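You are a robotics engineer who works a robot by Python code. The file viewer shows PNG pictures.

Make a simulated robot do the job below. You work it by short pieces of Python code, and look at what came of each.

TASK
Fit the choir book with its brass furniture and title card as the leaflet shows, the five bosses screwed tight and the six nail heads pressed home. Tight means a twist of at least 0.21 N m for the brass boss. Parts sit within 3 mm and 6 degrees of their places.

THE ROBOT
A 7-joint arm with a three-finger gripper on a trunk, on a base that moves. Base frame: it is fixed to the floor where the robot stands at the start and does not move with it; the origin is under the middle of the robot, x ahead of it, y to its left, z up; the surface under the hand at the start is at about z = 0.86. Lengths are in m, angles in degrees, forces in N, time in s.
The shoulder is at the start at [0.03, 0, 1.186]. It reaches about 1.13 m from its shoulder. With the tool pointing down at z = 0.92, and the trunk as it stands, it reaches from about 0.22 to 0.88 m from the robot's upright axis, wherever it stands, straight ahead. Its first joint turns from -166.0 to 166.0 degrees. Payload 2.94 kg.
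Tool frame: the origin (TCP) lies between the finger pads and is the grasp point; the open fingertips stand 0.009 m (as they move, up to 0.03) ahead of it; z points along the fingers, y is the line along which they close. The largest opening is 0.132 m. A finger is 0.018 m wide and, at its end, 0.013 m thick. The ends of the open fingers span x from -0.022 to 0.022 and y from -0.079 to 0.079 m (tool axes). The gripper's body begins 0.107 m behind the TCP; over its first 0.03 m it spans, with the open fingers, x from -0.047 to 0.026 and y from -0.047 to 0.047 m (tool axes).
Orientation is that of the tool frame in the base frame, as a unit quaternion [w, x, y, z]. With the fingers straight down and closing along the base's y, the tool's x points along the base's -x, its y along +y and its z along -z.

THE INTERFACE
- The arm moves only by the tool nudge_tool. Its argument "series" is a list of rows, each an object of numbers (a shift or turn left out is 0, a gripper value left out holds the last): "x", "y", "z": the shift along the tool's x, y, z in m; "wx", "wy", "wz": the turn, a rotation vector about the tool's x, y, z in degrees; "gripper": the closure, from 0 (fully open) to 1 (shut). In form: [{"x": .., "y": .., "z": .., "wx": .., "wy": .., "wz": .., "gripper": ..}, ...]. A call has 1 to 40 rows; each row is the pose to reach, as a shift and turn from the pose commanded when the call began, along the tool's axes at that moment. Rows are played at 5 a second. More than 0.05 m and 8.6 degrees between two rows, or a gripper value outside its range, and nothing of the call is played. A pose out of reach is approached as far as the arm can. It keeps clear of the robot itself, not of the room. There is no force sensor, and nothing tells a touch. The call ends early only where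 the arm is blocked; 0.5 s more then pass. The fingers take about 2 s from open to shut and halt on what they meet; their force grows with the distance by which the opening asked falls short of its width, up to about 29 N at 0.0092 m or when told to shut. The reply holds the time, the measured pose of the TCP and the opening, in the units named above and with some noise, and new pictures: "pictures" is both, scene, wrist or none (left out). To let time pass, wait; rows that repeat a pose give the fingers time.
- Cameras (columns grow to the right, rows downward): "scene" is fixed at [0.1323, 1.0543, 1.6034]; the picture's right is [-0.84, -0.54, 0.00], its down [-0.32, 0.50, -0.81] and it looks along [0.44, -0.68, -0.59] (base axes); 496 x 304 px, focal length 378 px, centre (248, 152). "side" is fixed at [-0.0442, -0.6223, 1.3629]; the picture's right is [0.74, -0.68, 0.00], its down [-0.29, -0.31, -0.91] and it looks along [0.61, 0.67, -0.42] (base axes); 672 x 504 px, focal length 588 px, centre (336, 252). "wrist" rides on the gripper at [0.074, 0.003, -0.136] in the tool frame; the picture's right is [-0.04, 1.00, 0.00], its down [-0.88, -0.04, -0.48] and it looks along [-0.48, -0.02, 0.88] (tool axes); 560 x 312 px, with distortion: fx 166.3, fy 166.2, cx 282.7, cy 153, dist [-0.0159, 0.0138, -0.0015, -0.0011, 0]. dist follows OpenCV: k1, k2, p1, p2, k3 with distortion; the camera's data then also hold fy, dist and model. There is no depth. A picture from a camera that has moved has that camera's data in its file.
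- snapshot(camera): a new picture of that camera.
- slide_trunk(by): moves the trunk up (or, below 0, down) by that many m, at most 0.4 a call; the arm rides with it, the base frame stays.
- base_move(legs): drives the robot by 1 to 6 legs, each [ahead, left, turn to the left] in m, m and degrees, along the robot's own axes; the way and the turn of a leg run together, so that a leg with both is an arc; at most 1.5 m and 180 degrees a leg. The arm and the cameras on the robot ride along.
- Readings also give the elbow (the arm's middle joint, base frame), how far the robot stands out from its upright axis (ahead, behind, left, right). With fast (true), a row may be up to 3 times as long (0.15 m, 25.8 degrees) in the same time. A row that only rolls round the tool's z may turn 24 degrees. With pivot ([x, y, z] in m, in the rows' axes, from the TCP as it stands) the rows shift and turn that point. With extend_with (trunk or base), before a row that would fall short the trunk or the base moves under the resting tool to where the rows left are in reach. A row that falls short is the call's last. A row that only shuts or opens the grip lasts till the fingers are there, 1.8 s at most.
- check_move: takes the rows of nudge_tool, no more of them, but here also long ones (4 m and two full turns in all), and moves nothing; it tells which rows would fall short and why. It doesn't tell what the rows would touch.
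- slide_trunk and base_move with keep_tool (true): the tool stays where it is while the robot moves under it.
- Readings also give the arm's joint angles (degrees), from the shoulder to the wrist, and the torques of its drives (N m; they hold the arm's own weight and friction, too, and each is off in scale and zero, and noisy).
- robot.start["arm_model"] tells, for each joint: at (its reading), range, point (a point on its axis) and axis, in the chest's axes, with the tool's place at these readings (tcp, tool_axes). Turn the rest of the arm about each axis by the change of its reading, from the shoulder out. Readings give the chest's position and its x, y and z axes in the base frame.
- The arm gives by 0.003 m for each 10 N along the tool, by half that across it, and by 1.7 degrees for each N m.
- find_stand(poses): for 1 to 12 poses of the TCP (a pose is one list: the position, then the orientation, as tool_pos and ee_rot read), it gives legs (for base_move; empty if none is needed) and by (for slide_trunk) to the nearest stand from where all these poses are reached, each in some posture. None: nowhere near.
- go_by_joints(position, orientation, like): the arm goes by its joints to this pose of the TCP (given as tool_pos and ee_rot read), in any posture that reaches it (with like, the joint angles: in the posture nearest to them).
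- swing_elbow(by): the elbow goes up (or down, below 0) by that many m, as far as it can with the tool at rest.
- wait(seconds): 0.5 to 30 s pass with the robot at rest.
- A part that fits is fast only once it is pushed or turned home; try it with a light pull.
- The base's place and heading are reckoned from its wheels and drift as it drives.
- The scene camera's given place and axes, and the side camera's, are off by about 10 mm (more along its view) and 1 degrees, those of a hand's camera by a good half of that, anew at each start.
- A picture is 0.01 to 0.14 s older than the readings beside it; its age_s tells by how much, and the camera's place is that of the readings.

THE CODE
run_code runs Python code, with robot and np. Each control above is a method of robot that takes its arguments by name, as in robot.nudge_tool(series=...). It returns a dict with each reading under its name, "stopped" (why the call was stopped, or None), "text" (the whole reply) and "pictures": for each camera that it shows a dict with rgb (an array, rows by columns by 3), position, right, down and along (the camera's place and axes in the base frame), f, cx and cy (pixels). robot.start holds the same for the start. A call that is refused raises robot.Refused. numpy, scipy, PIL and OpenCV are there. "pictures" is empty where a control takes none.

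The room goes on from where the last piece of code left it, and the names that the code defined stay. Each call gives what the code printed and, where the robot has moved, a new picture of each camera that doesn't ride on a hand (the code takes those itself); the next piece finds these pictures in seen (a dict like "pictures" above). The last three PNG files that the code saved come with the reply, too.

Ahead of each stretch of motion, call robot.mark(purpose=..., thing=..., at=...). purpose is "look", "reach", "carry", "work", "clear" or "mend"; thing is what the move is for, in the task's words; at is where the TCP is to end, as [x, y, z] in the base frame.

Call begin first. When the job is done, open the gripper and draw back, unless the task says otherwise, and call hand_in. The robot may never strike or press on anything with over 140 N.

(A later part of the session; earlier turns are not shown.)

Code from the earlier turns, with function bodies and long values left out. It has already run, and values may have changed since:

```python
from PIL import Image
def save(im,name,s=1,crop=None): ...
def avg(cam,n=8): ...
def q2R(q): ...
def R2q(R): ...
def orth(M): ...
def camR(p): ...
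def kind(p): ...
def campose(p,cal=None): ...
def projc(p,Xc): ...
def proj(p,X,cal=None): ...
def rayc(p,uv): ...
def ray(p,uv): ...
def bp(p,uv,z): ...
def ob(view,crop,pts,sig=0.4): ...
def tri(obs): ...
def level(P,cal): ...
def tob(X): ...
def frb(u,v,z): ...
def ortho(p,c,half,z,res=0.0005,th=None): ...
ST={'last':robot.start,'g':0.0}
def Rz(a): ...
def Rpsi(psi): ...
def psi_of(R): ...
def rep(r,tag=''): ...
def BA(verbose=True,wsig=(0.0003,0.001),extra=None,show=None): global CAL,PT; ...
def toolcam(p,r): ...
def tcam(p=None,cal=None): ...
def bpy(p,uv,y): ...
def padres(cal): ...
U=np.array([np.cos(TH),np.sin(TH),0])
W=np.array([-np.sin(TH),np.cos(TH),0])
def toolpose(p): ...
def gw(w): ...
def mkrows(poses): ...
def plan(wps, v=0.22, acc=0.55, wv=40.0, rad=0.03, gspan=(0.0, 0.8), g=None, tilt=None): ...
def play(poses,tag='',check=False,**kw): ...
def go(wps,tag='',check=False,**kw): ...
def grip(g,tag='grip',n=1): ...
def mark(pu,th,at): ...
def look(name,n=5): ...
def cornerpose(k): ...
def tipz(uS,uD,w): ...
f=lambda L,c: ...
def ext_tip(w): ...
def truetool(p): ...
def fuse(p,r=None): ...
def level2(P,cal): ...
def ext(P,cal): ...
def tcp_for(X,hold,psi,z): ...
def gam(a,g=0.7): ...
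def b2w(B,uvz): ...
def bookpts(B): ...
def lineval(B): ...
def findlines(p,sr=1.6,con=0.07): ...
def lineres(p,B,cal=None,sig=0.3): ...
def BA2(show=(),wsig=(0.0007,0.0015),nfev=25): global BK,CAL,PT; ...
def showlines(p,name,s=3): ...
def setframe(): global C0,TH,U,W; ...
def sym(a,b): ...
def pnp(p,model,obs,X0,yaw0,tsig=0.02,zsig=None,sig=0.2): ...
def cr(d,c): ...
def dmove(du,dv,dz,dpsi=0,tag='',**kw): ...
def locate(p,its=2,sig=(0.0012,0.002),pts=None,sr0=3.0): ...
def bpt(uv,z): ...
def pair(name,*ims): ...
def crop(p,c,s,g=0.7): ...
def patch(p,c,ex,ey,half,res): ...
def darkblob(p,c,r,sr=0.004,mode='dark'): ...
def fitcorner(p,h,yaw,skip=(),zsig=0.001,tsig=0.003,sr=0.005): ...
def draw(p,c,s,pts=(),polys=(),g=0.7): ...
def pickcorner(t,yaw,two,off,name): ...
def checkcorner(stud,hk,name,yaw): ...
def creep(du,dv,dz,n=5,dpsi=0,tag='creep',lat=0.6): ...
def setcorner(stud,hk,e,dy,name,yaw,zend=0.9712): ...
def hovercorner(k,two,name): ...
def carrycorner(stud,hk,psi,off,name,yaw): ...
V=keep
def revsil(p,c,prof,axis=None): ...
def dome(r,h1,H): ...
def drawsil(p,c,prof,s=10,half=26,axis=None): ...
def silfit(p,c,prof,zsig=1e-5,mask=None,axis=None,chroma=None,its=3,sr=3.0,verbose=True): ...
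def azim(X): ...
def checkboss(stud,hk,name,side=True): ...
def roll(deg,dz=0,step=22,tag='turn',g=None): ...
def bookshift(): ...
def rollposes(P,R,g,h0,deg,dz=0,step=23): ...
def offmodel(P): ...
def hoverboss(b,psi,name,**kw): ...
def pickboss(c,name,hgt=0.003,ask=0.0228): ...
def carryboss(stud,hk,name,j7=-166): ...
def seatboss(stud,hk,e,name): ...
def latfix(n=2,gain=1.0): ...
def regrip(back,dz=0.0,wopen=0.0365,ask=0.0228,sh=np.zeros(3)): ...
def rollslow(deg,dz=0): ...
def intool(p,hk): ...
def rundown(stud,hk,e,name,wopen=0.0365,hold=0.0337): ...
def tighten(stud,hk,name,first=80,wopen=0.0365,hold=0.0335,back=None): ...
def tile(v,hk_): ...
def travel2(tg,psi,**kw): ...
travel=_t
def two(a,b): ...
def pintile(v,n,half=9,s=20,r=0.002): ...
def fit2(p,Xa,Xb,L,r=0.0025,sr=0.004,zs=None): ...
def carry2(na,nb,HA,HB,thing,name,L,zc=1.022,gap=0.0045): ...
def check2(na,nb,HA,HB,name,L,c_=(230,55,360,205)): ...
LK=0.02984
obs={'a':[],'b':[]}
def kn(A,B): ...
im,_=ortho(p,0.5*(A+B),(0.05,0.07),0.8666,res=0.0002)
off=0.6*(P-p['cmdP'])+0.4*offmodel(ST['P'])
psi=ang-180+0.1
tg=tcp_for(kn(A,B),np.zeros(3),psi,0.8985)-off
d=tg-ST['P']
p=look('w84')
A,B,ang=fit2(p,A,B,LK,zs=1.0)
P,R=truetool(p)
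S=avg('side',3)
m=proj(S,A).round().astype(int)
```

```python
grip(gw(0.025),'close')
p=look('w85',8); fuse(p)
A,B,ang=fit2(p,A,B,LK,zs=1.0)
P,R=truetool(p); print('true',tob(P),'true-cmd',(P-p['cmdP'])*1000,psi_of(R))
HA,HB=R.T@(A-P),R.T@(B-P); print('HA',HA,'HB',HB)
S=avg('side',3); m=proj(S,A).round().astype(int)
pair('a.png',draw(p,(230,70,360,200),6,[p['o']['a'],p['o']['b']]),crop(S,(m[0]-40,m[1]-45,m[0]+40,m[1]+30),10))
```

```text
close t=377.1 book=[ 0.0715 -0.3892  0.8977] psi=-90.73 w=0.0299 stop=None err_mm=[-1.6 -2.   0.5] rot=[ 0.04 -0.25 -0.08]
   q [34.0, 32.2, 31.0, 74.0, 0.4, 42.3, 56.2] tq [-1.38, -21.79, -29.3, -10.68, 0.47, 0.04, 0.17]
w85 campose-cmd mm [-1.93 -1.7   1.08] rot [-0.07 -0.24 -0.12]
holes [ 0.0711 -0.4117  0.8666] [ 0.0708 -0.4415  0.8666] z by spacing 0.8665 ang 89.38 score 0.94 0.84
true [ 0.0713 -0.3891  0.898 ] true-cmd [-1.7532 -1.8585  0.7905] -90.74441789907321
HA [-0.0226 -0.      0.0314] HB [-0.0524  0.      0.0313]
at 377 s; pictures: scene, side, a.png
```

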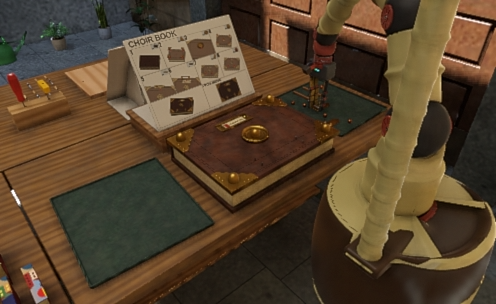

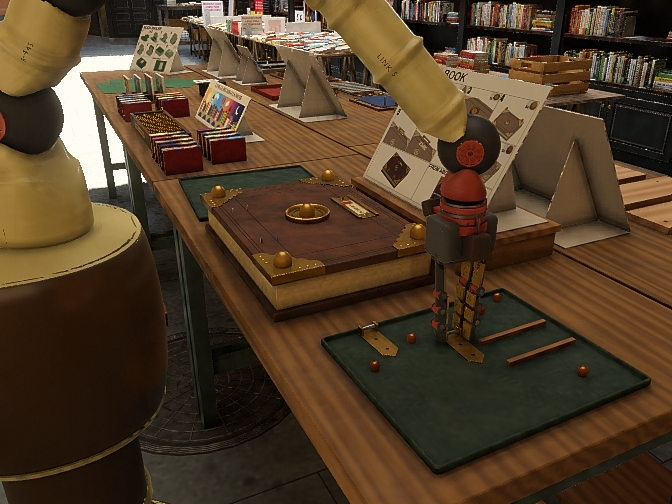

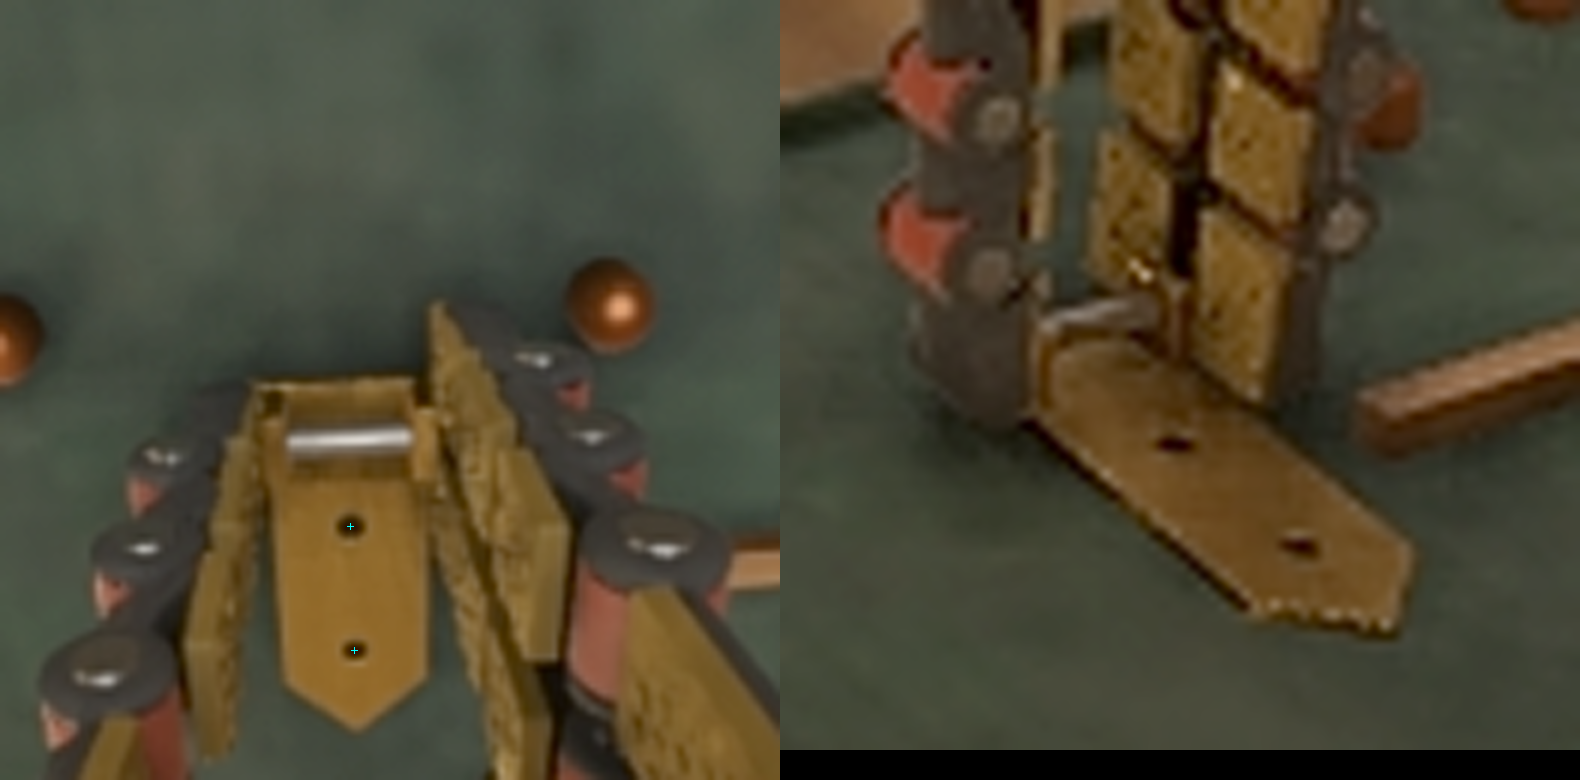

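```python
e,dy=carry2('pLN','pLF',HA,HB,'catch','w86',LK,zc=1.025,gap=0.005)
```

```text
carry t=383.4 book=[-0.1488  0.0854  0.9901] psi=-0.33 w=0.0299 stop=None err_mm=[-2.8 -1.3  0.8] rot=[ 0.1  -0.13 -0.21]
   q [-18.3, -13.4, 40.5, 121.6, 0.2, 31.0, 18.3] tq [-1.67, -8.52, -21.29, -8.28, 0.43, 0.13, 0.11]
w86 campose-cmd mm [-1.86 -2.11  1.28] rot [ 0.08 -0.27 -0.27]
locate n_u 105 n_v 52 rms 0.09 adj [ 0.1 -0.3 -0.5  0.7  0.9 -0.5] sd [0.31 0.45 0.25] tcp [-0.1481  0.0849  0.9898] psi -0.39 true-cmd [-2.3 -2.   0.4]
hole px shift [0.02 0.1 ] [ 0.01 -0.07]
a-pin [ 0.1905 -0.269   9.7248] b-pin [ 0.171  -0.4091  9.8102] mean (z over cover) [ 0.1807 -0.339  14.9846] yaw err -0.27
at 383 s; pictures: scene, side, a.png
```

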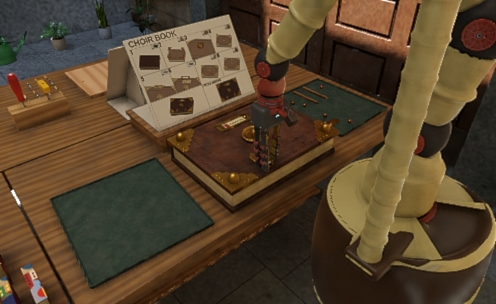

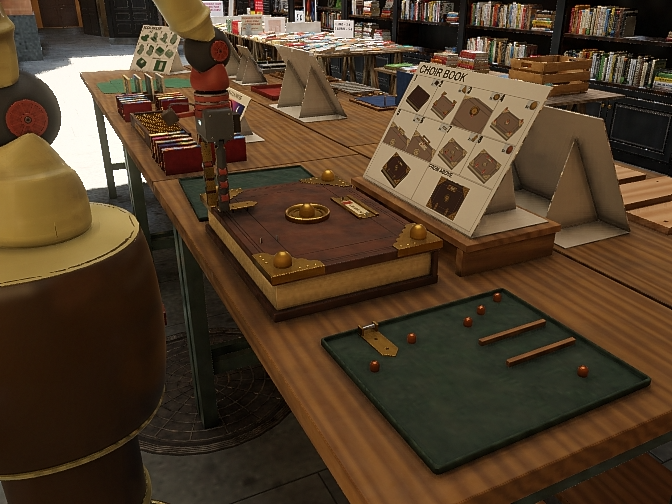

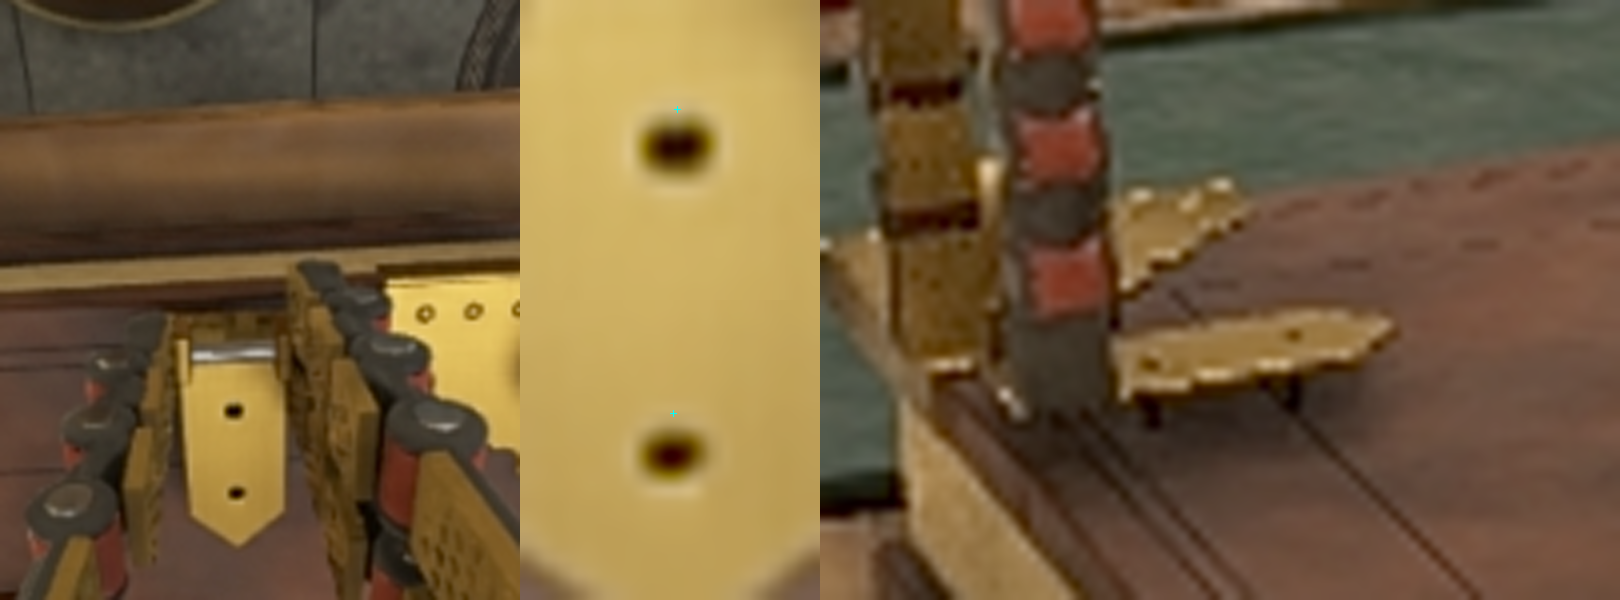

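```python
creep(-0.3*e[0],-0.5*e[1],-0.0125,n=8,dpsi=-0.5*dy,lat=0.25,tag='lower')
e,dy=check2('pLN','pLF',HA,HB,'w87',LK)
```

```text
lower t=385.2 book=[-0.1476  0.0857  0.9781] psi=0.26 w=0.0299 stop=None err_mm=[-1.6 -1.6  1.3] rot=[-0.02 -0.11  0.24]
   q [-18.4, -12.4, 41.5, 121.2, 0.1, 29.4, 17.9] tq [-1.4, -8.08, -21.81, -8.27, 0.34, 0.07, 0.19]
w87 campose-cmd mm [-2.2  -1.36  2.41] rot [-0.07 -0.08  0.08]
locate n_u 108 n_v 56 rms 0.1 adj [-0.3 -0.3  0.2 -0.1  0.2 -0.9] sd [0.28 0.41 0.22] tcp [-0.1481  0.0853  0.9789] psi 0.12 true-cmd [-2.2 -1.8  2.1]
hole px shift [ 0.   -0.02] [ 0.08 -0.15]
a-pin [ 0.2143  0.1369 -1.1687] b-pin [ 0.1948  0.2641 -1.0861] mean (z over cover) [0.2045 0.2005 4.0897] yaw err 0.24
at 385 s; pictures: scene, side, a.png
```

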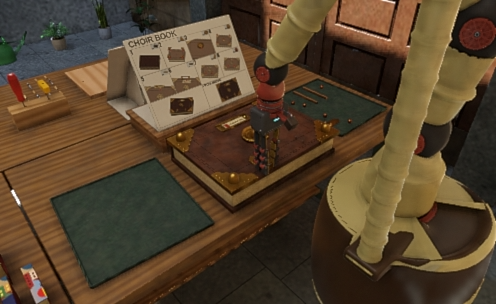

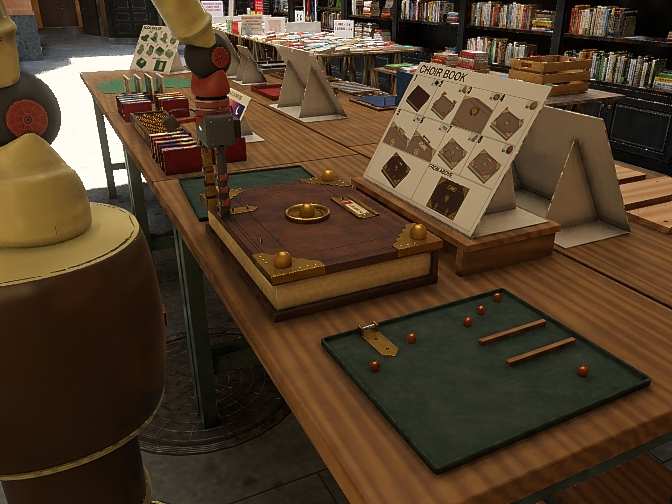

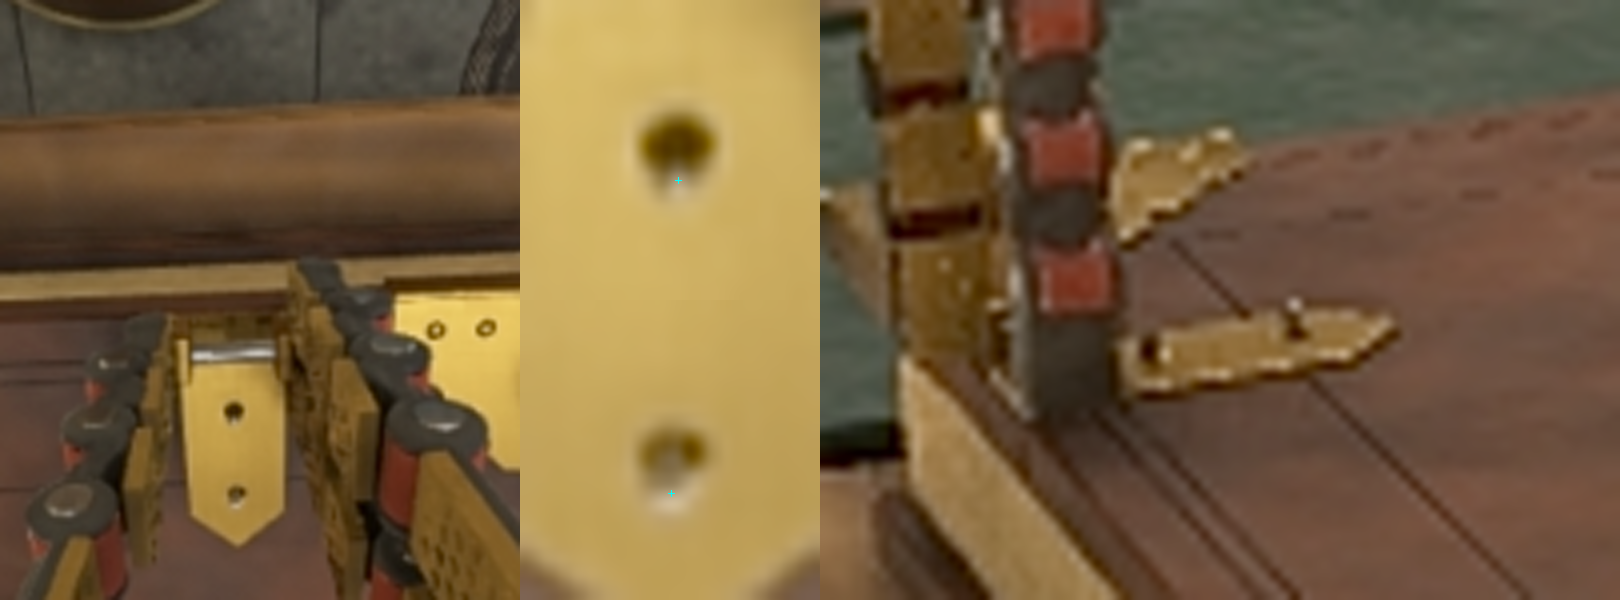

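```python
mark('clear','catch',ST['P'])
grip(gw(0.041),'release')
p=look('w88'); fuse(p); locate(p)
S=avg('side',6); m=proj(S,0.5*(PT['pLN']+PT['pLF'])).round().astype(int)
pair('a.png',crop(p,(240,100,350,205),7,0.8),crop(S,(m[0]-40,m[1]-35,m[0]+40,m[1]+25),10))
for k in ('w71','w77','w83','w84','w85'):
    print(k,[ (tob(bp(V[k],darkblob(V[k],PT['c1'+n],0.0025,0.003)[0],0.8666))) for n in 'ab'])
im,_=ortho(V['w83'],PT['c1a'],(0.06,0.07),0.8666,res=0.0002); im2,_=ortho(V['w83'],PT['c1a'],(0.06,0.07),0.8705,res=0.0002)
pair('b.png',gam(im,0.7),gam(im2,0.7))
```

```text
release t=386.0 book=[-0.1475  0.0845  0.9771] psi=0.15 w=0.0404 stop=None err_mm=[-1.9 -2.7  0.3] rot=[0.   0.   0.13]
   q [-18.4, -12.2, 41.6, 121.1, 0.0, 29.4, 18.1] tq [-1.49, -8.47, -21.31, -7.66, 0.38, -0.05, 0.1]
w88 campose-cmd mm [-1.36 -2.01  1.49] rot [-0.12  0.04  0.14]
locate n_u 106 n_v 55 rms 0.1 adj [-0.1  0.6  0.2  0.3  0.1 -0.3] sd [0.28 0.41 0.24] tcp [-0.1476  0.0855  0.9778] psi 0.14 true-cmd [-1.7 -1.8  1. ]
w71 [array([-0.0351, -0.3429,  0.8666]), array([-0.0329, -0.3728,  0.8666])]
w77 [array([-0.0359, -0.3428,  0.8666]), array([-0.0338, -0.3726,  0.8666])]
w83 [array([-0.0369, -0.3417,  0.8666]), array([-0.0349, -0.3714,  0.8666])]
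w84 [array([-0.0367, -0.3431,  0.8666]), array([-0.0345, -0.373 ,  0.8666])]
w85 [array([-0.0348, -0.3426,  0.8666]), array([-0.0327, -0.3723,  0.8666])]
at 386 s; pictures: scene, side, a.png, b.png
```

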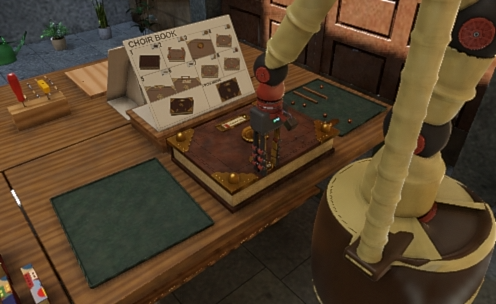

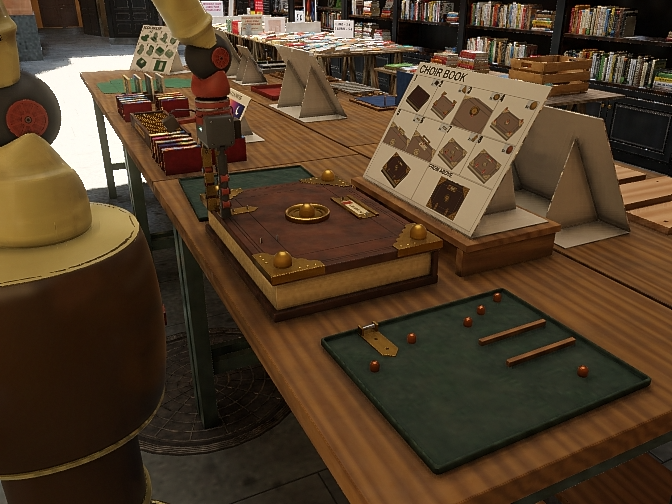

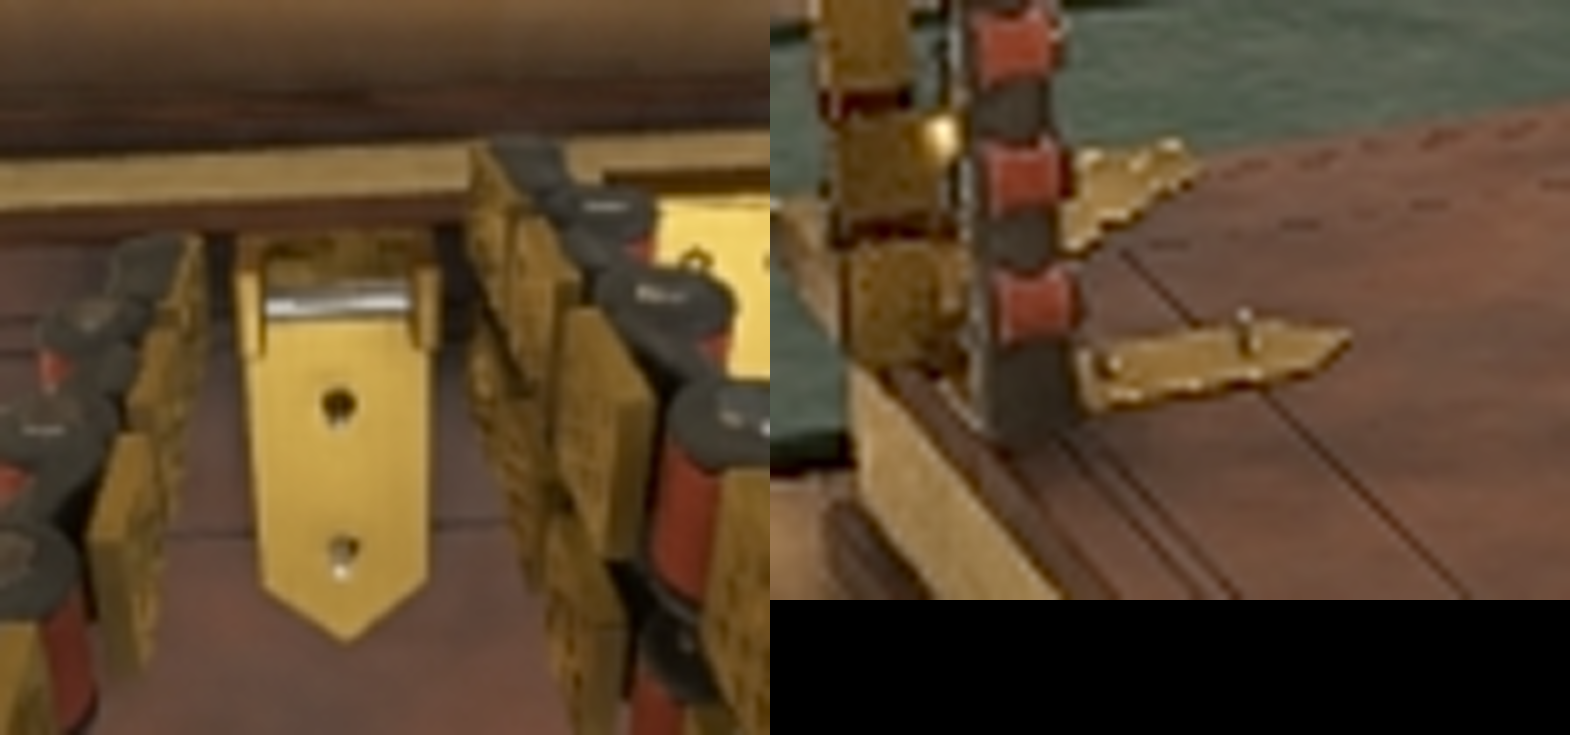

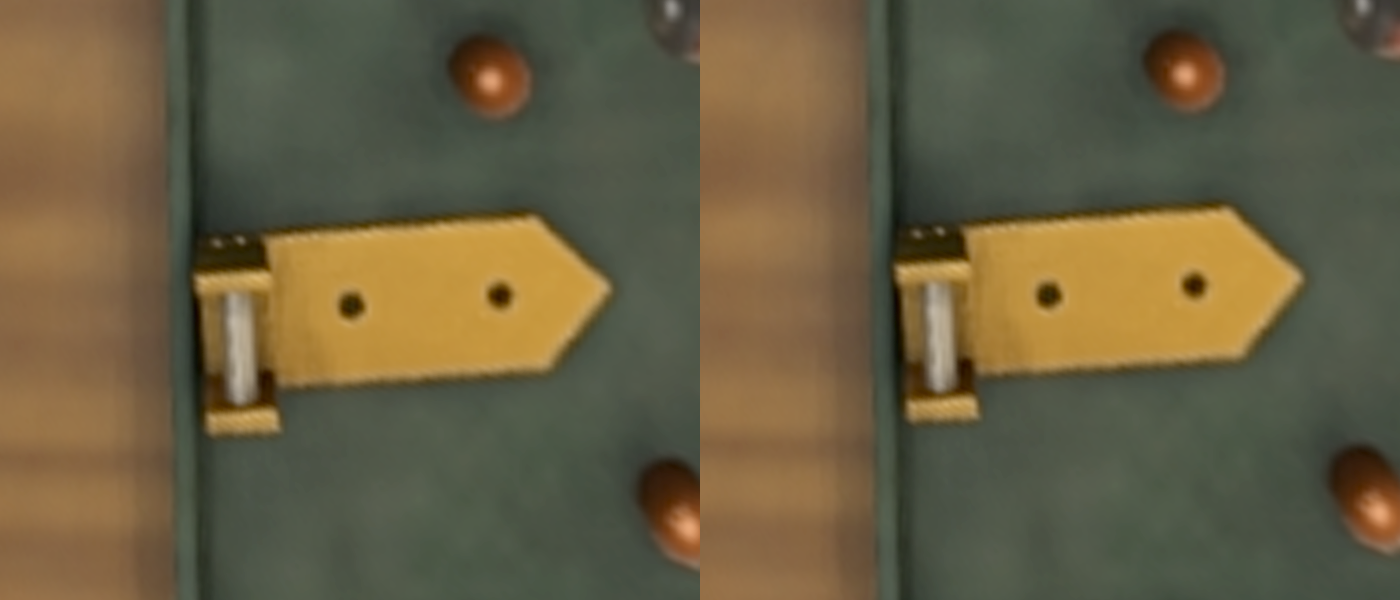

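```python
PT['c1a']=frb(-0.0357,-0.3425,0.8666); PT['c1b']=frb(-0.0336,-0.3723,0.8666)
m,ang,L=two('c1a','c1b'); psi=ang-180; print(ang)
tg=tcp_for(kn(PT['c1a'],PT['c1b']),np.zeros(3),psi,0.923); tg-=offmodel(tg)
mark('reach','catch',tg-[0,0,0.02])
travel(tg,psi,zc=1.02,tag='to catch',tail=0.014,nt=6,rad=0.035)
p=look('w89'); fuse(p)
A,B,ang=fit2(p,PT['c1a'],PT['c1b'],LK,zs=1.0)
P,R=truetool(p); print('true',tob(P),'true-cmd',(P-p['cmdP'])*1000,psi_of(R))
im,_=ortho(p,0.5*(A+B),(0.05,0.07),0.8666,res=0.0002)
pair('a.png',draw(p,(230,70,360,200),6,[p['o']['a'],p['o']['b']]),gam(im,0.7))
```

```text
94.03095828998464
to catch t=391.3 book=[-0.0379 -0.3198  0.922 ] psi=-85.73 w=0.0404 stop=None err_mm=[-2.4 -1.2 -0. ] rot=[0.18 0.14 0.24]
   q [34.3, 14.6, 37.8, 93.8, 0.2, 33.8, 51.3] tq [-1.84, -17.1, -26.56, -8.72, 0.47, 0.04, 0.17]
w89 campose-cmd mm [-1.59 -1.28  0.29] rot [ 0.24  0.03 -0.05]
holes [-0.0361 -0.3424  0.8666] [-0.0342 -0.3721  0.8666] z by spacing 0.8666 ang 93.72 score 0.73 0.75
true [-0.0375 -0.3197  0.9222] true-cmd [-2.0111 -1.2395  0.1353] -85.87322003874203
at 391 s; pictures: scene, side, a.png
```

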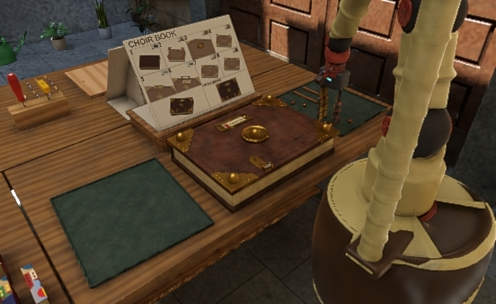

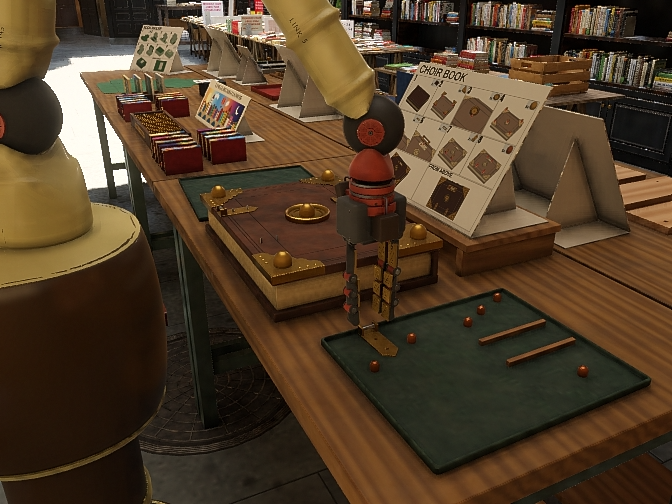

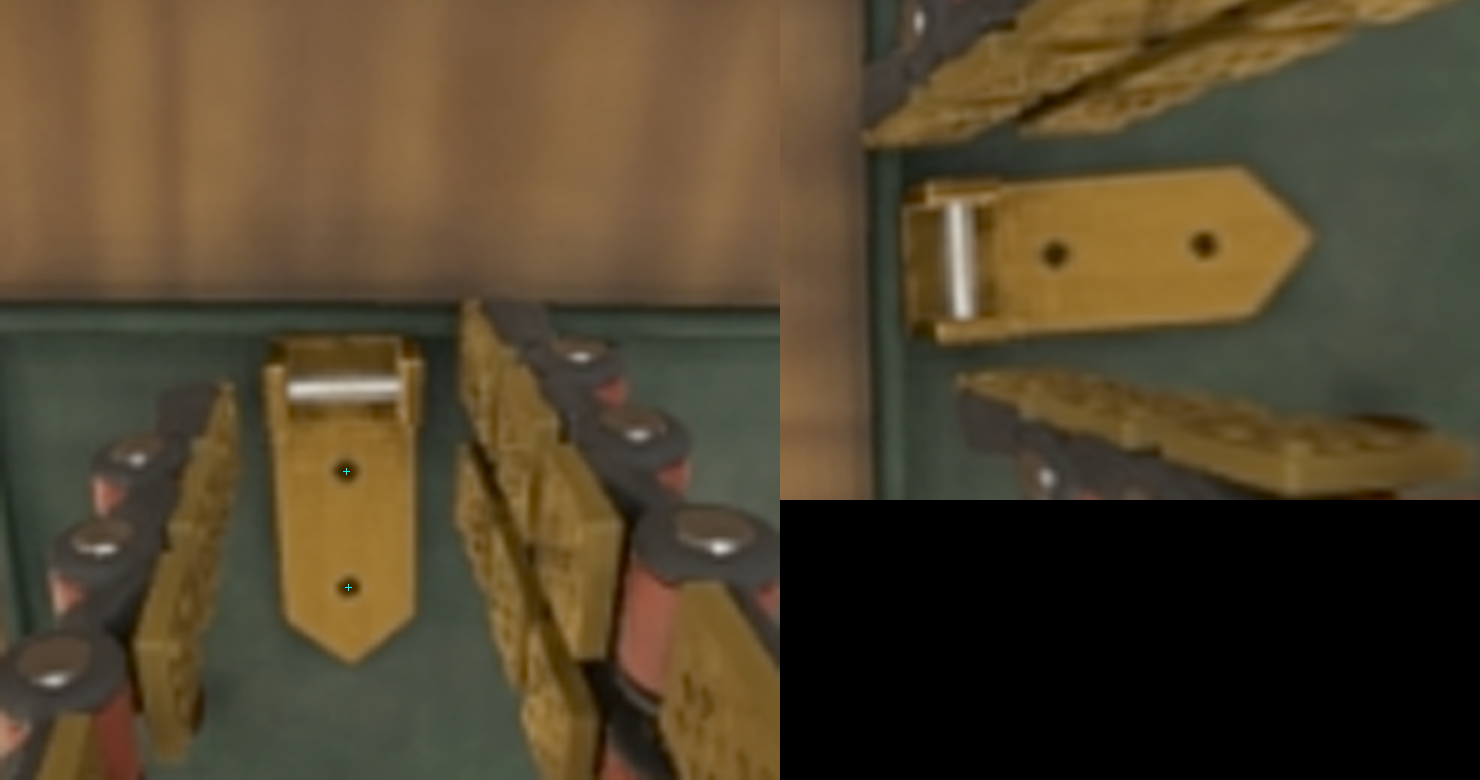

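```python
off=0.6*(P-p['cmdP'])+0.4*offmodel(ST['P'])
psi=ang-180+0.1
tg=tcp_for(kn(A,B),np.zeros(3),psi,0.9025)-off; tg[2]=0.9025-0.0010
d=tg-ST['P']; print(d@U,d@W,d[2],psi-ST['psi'])
creep(d@U,d@W,d[2],n=6,dpsi=psi-ST['psi'],lat=0.5,tag='down')
p=look('w90'); fuse(p)
A,B,ang=fit2(p,A,B,LK,zs=1.0)
P,R=truetool(p); print('true',tob(P),'true-cmd',(P-p['cmdP'])*1000,psi_of(R))
print('HA',R.T@(A-P),'HB',R.T@(B-P))
S=avg('side',3); m=proj(S,A).round().astype(int)
pair('a.png',draw(p,(230,70,360,200),6,[p['o']['a'],p['o']['b']]),crop(S,(m[0]-40,m[1]-45,m[0]+40,m[1]+30),10))
```

```text
-0.00010225482463852107 -0.00024965215728486325 -0.0205224472405382 -0.2074509117603469
down t=392.9 book=[-0.038  -0.3196  0.9024] psi=-85.73 w=0.0404 stop=None err_mm=[-2.3 -0.8  0.9] rot=[ 0.16 -0.02  0.45]
   q [34.4, 16.3, 38.8, 93.2, 0.3, 31.8, 51.1] tq [-1.35, -15.85, -25.67, -8.57, 0.35, 0.15, 0.13]
w90 campose-cmd mm [-3.33 -0.59  0.4 ] rot [0.25 0.03 0.31]
holes [-0.036  -0.3417  0.8666] [-0.0337 -0.3715  0.8666] z by spacing 0.8668 ang 94.46 score 0.75 0.75
true [-0.0385 -0.3197  0.9021] true-cmd [-2.7965 -0.6911  0.6487] -85.79928603690965
HA [-0.0223  0.0009  0.0355] HB [-0.0522  0.001   0.0354]
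at 393 s; pictures: scene, side, a.png
```

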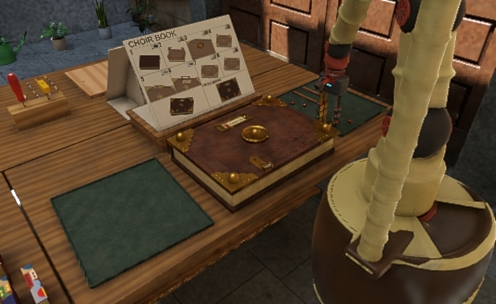

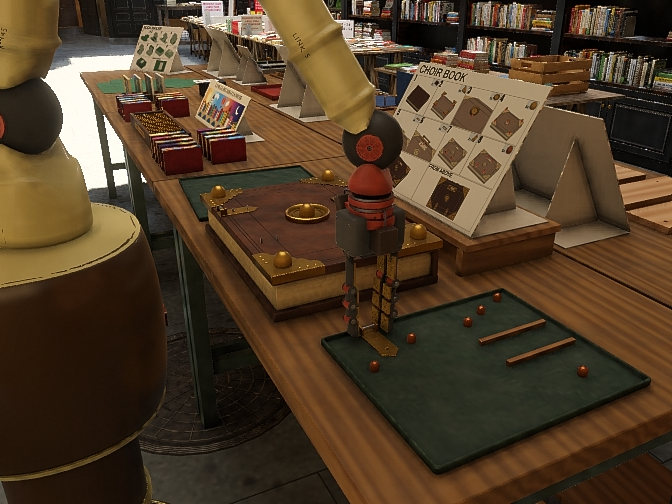

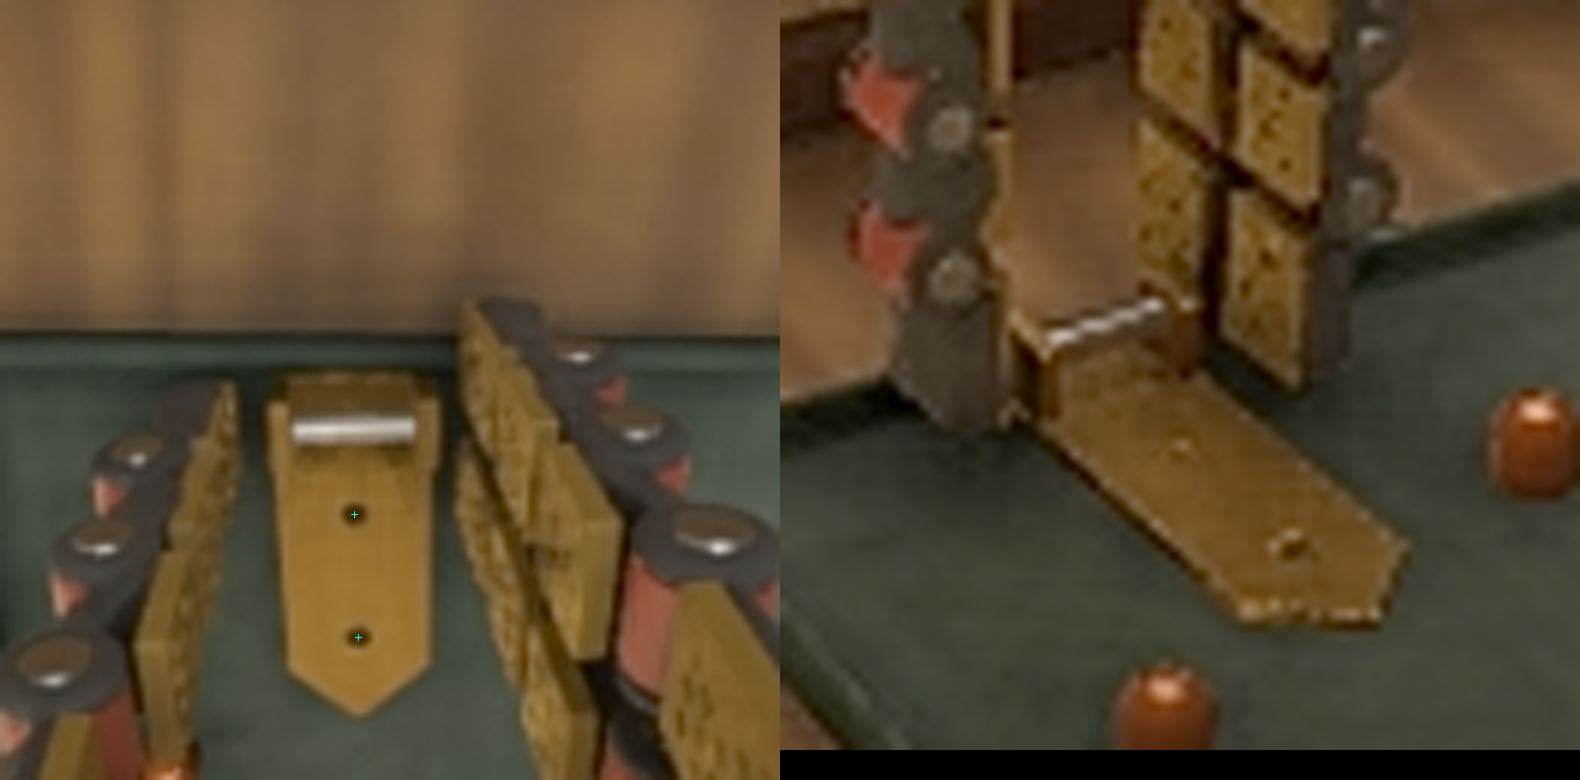

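```python
grip(gw(0.025),'close')
p=look('w91',8); fuse(p)
A,B,ang=fit2(p,A,B,LK,zs=1.0)
P,R=truetool(p); print('true',tob(P),'true-cmd',(P-p['cmdP'])*1000,psi_of(R))
HA,HB=R.T@(A-P),R.T@(B-P); print('HA',HA,'HB',HB)
S=avg('side',3); m=proj(S,A).round().astype(int)
pair('a.png',draw(p,(230,70,360,200),6,[p['o']['a'],p['o']['b']]),crop(S,(m[0]-40,m[1]-45,m[0]+40,m[1]+30),10))
```

```text
close t=394.0 book=[-0.0376 -0.3199  0.9023] psi=-85.89 w=0.0299 stop=None err_mm=[-2.  -1.2  0.8] rot=[ 0.32 -0.04  0.29]
   q [34.5, 16.3, 38.7, 93.1, 0.5, 31.8, 50.8] tq [-1.15, -15.66, -24.63, -7.7, 0.32, 0.5, 0.07]
w91 campose-cmd mm [-2.71 -1.31  1.38] rot [ 0.4  -0.07  0.21]
holes [-0.0364 -0.3421  0.8666] [-0.0343 -0.3718  0.8666] z by spacing 0.8665 ang 93.88 score 0.77 0.73
true [-0.0379 -0.3201  0.9026] true-cmd [-2.3369 -1.2525  1.0924] -85.92552168847796
HA [-0.0223 -0.      0.0359] HB [-0.0521 -0.0001  0.0357]
at 394 s; pictures: scene, side, a.png
```

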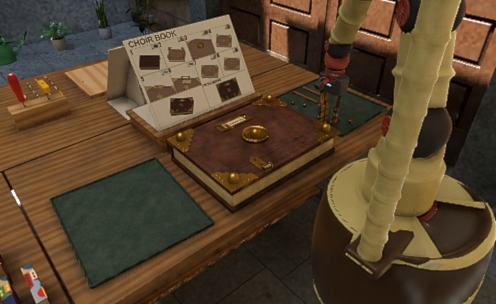

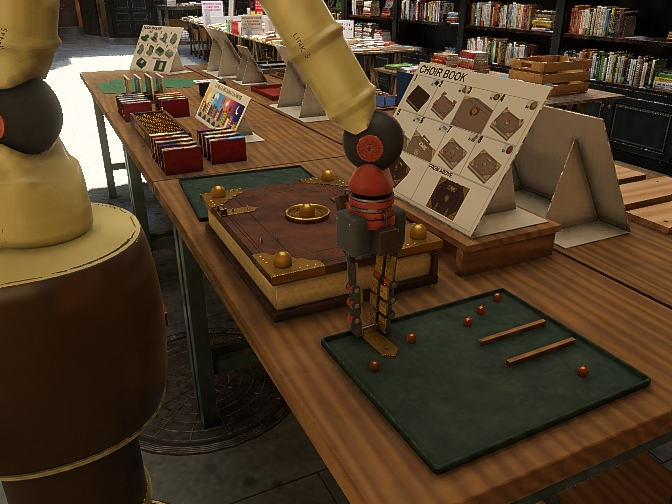

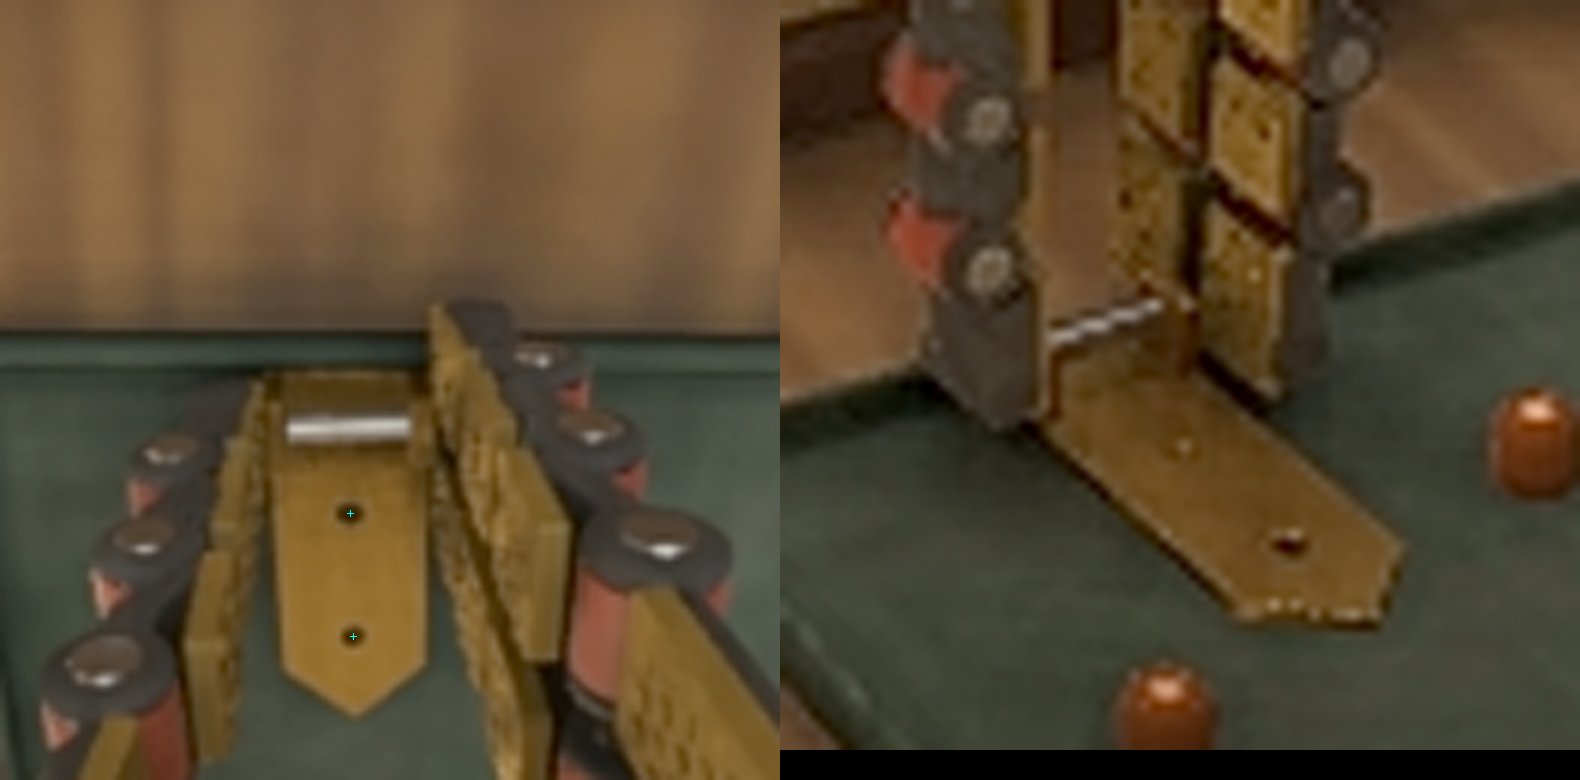

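```python
e,dy=carry2('pRN','pRF',HA,HB,'catch','w92',LK,zc=1.03,gap=0.005)
```

```text
carry t=399.4 book=[-0.1475 -0.0838  0.9941] psi=-0.10 w=0.0299 stop=None err_mm=[-1.4 -0.5  0.3] rot=[ 0.34 -0.05 -0.29]
   q [11.0, -14.7, 40.0, 123.1, 0.6, 31.6, -11.6] tq [-1.61, -7.9, -21.08, -8.6, 0.28, -0.05, 0.12]
w92 campose-cmd mm [-0.56 -1.07  0.6 ] rot [ 0.35  0.02 -0.3 ]
locate n_u 70 n_v 78 rms 0.08 adj [ 0.2 -0.2 -0.1 -0.   0.9 -0.1] sd [0.16 0.39 0.24] tcp [-0.1469 -0.0841  0.9941] psi -0.11 true-cmd [-0.9 -0.9  0.2]
hole px shift [ 0.04 -0.08] [ 0.13 -0.02]
a-pin [0.993  1.1687 9.455 ] b-pin [0.9805 1.0099 9.5702] mean (z over cover) [ 0.9868  1.0893 14.7297] yaw err -0.31
at 399 s; pictures: scene, side, a.png
```

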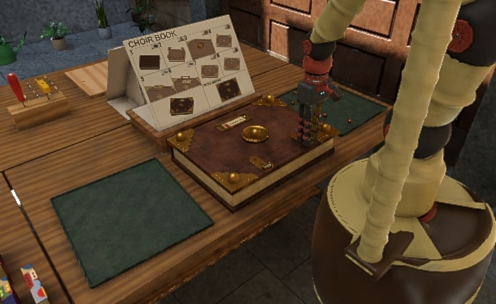

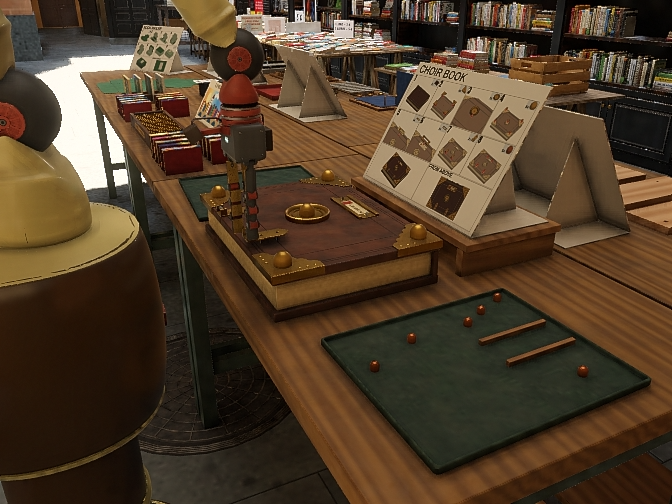

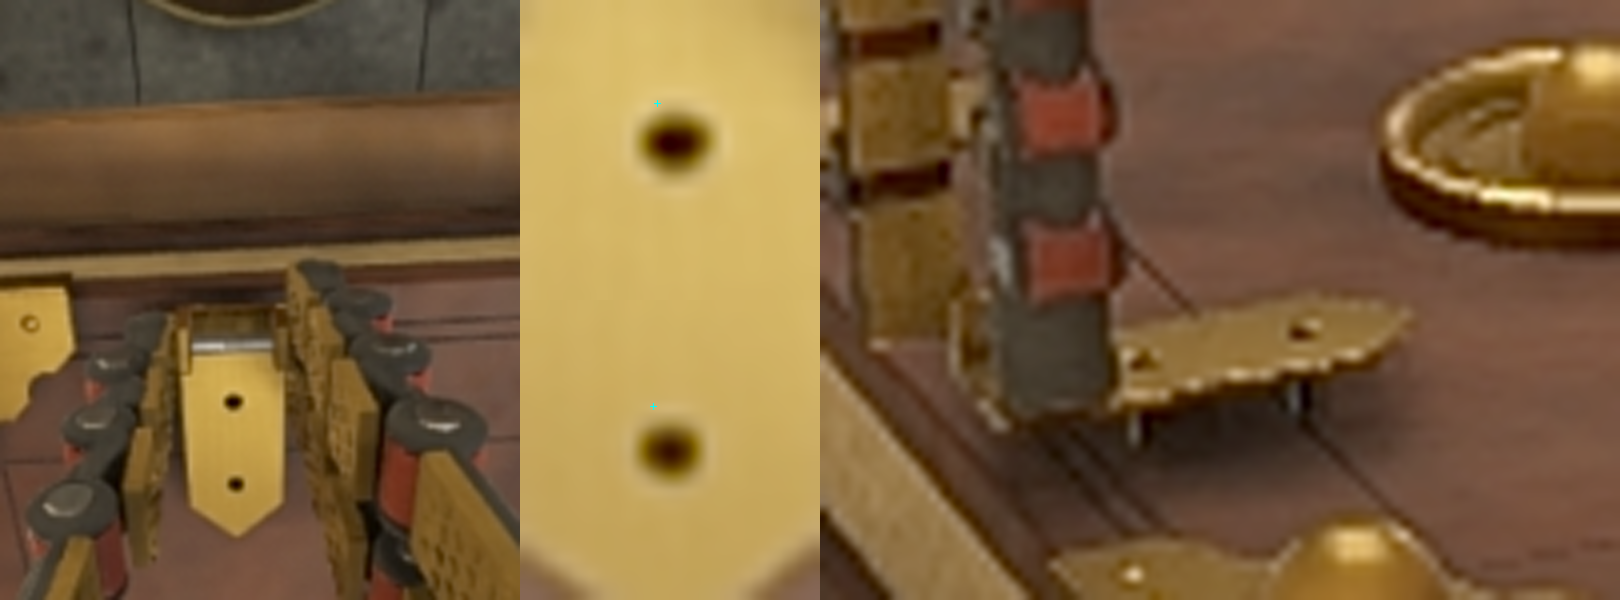

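```python
def creep2(du,dv,dz,n=8,dpsi=0,tag='creep',nl=2,pw=1.5):
    ps=[]
    for i in range(1,n+1):
        f=(i/n)**pw; fl=min(1,i/nl)
        ps.append((ST['P']+(du*U+dv*W)*fl+np.array([0,0,dz*f]),Rz(dpsi*fl)@ST['R'],ST['g'],-dpsi*fl))
    return play(ps,tag)
creep2(-0.7*e[0],-0.7*e[1],-0.0128,n=9,dpsi=-0.5*dy,tag='lower')
e,dy=check2('pRN','pRF',HA,HB,'w93',LK)
```

```text
lower t=401.4 book=[-0.1485 -0.0854  0.982 ] psi=0.37 w=0.0299 stop=None err_mm=[-1.9 -1.2  1. ] rot=[0.   0.   0.02]
   q [11.1, -13.7, 41.2, 122.9, 0.3, 29.7, -12.0] tq [-1.53, -7.47, -20.75, -8.14, 0.63, 0.3, 0.13]
w93 campose-cmd mm [-2.44 -0.61  3.04] rot [ 0.18 -0.03  0.02]
locate n_u 70 n_v 80 rms 0.07 adj [ 0.8 -0.6 -0.5  3.   1.9  0.1] sd [0.14 0.4  0.23] tcp [-0.1482 -0.0852  0.9823] psi 0.38 true-cmd [-1.7 -1.1  1.3]
hole px shift [0.04 0.14] [0.11 0.2 ]
a-pin [-0.3559  0.2056 -2.333 ] b-pin [-0.368   0.2991 -2.2322] mean (z over cover) [-0.3619  0.2524  2.9345] yaw err 0.18
at 401 s; pictures: scene, side, a.png
```

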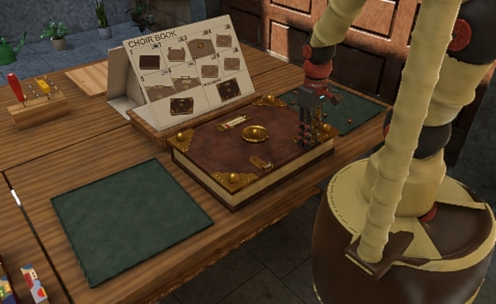

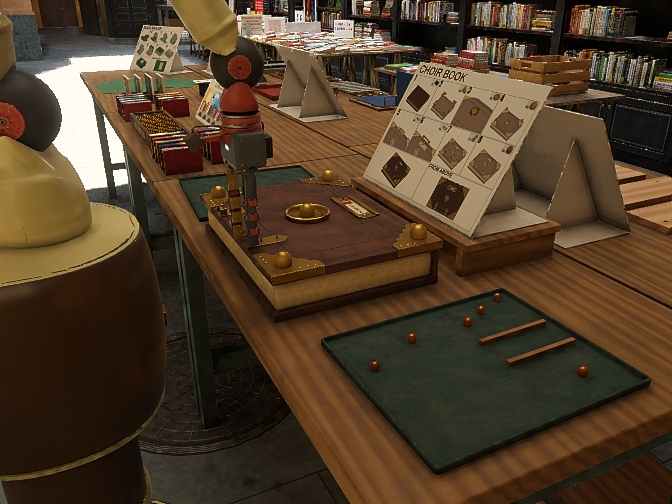

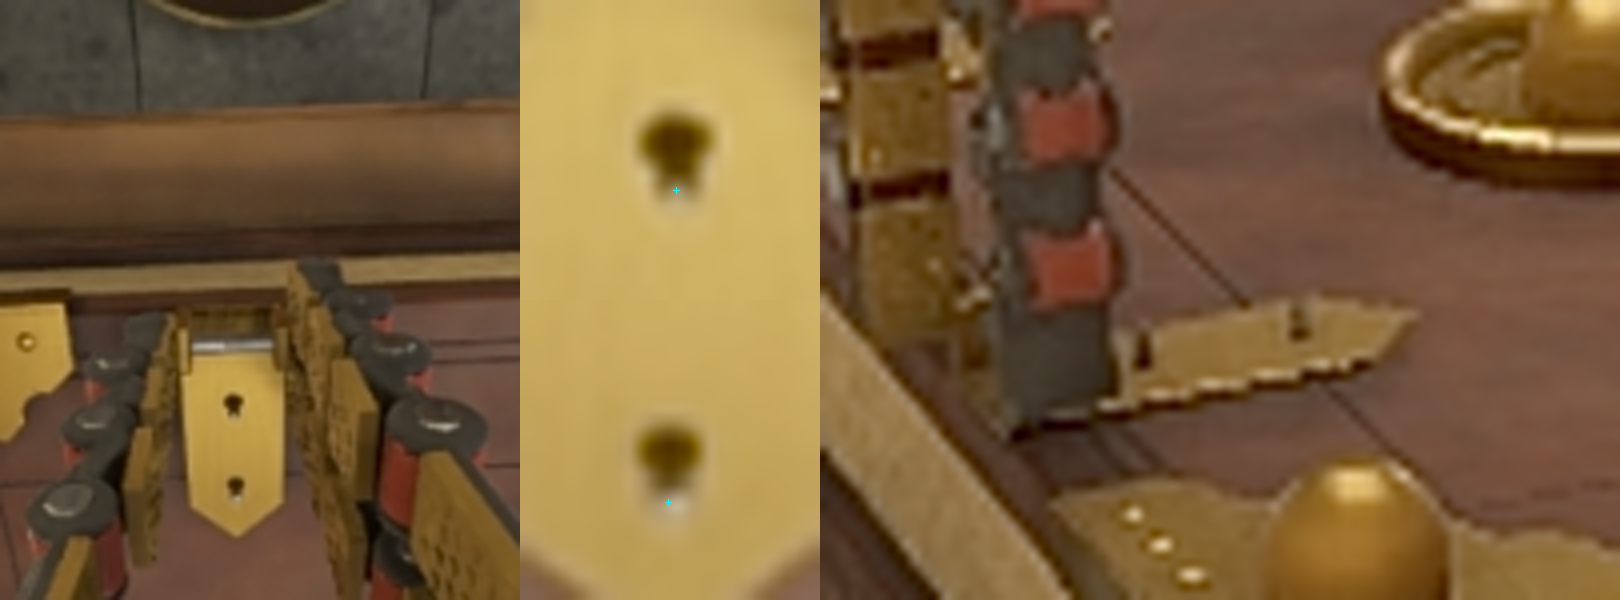

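```python
mark('clear','catch',ST['P'])
grip(gw(0.040),'release')
p=look('w94'); fuse(p); locate(p)
S=avg('side',12); m=proj(S,0.5*(PT['pRN']+PT['pRF'])).round().astype(int)
pair('a.png',crop(p,(240,100,350,205),7,0.8),crop(S,(m[0]-40,m[1]-35,m[0]+40,m[1]+25),10))
ts=[]
for n in ('n1','n2','n3','n4','n5','n6'):
    q=proj(S,PT[n]).round().astype(int); ts.append(crop(S,(q[0]-10,q[1]-10,q[0]+10,q[1]+10),13))
t2=[]
for k,n in (('w77','n1'),('w77','n2'),('w90','n3'),('w90','n4'),('w90','n5'),('w78','n6')):
    q=proj(V[k],PT[n]).round().astype(int); t2.append(crop(V[k],(q[0]-13,q[1]-13,q[0]+13,q[1]+13),10))
Image.fromarray(np.vstack([np.hstack(ts),np.hstack(t2)])).save('b.png')
```

```text
release t=402.4 book=[-0.1496 -0.0845  0.9807] psi=0.37 w=0.0394 stop=None err_mm=[-2.7  0.  -0.3] rot=[0.02 0.11 0.02]
   q [11.0, -13.7, 41.2, 122.9, 0.3, 29.7, -11.9] tq [-1.59, -7.61, -21.24, -8.49, 0.55, 0.28, 0.05]
w94 campose-cmd mm [-2.    0.42  0.94] rot [0.1  0.08 0.02]
locate n_u 65 n_v 75 rms 0.06 adj [ 0.1 -0.4  0.3  1.7 -0.1 -0.4] sd [0.14 0.47 0.22] tcp [-0.1491 -0.0844  0.9816] psi 0.34 true-cmd [-2.2  0.   0.6]
at 402 s; pictures: scene, side, a.png, b.png
```

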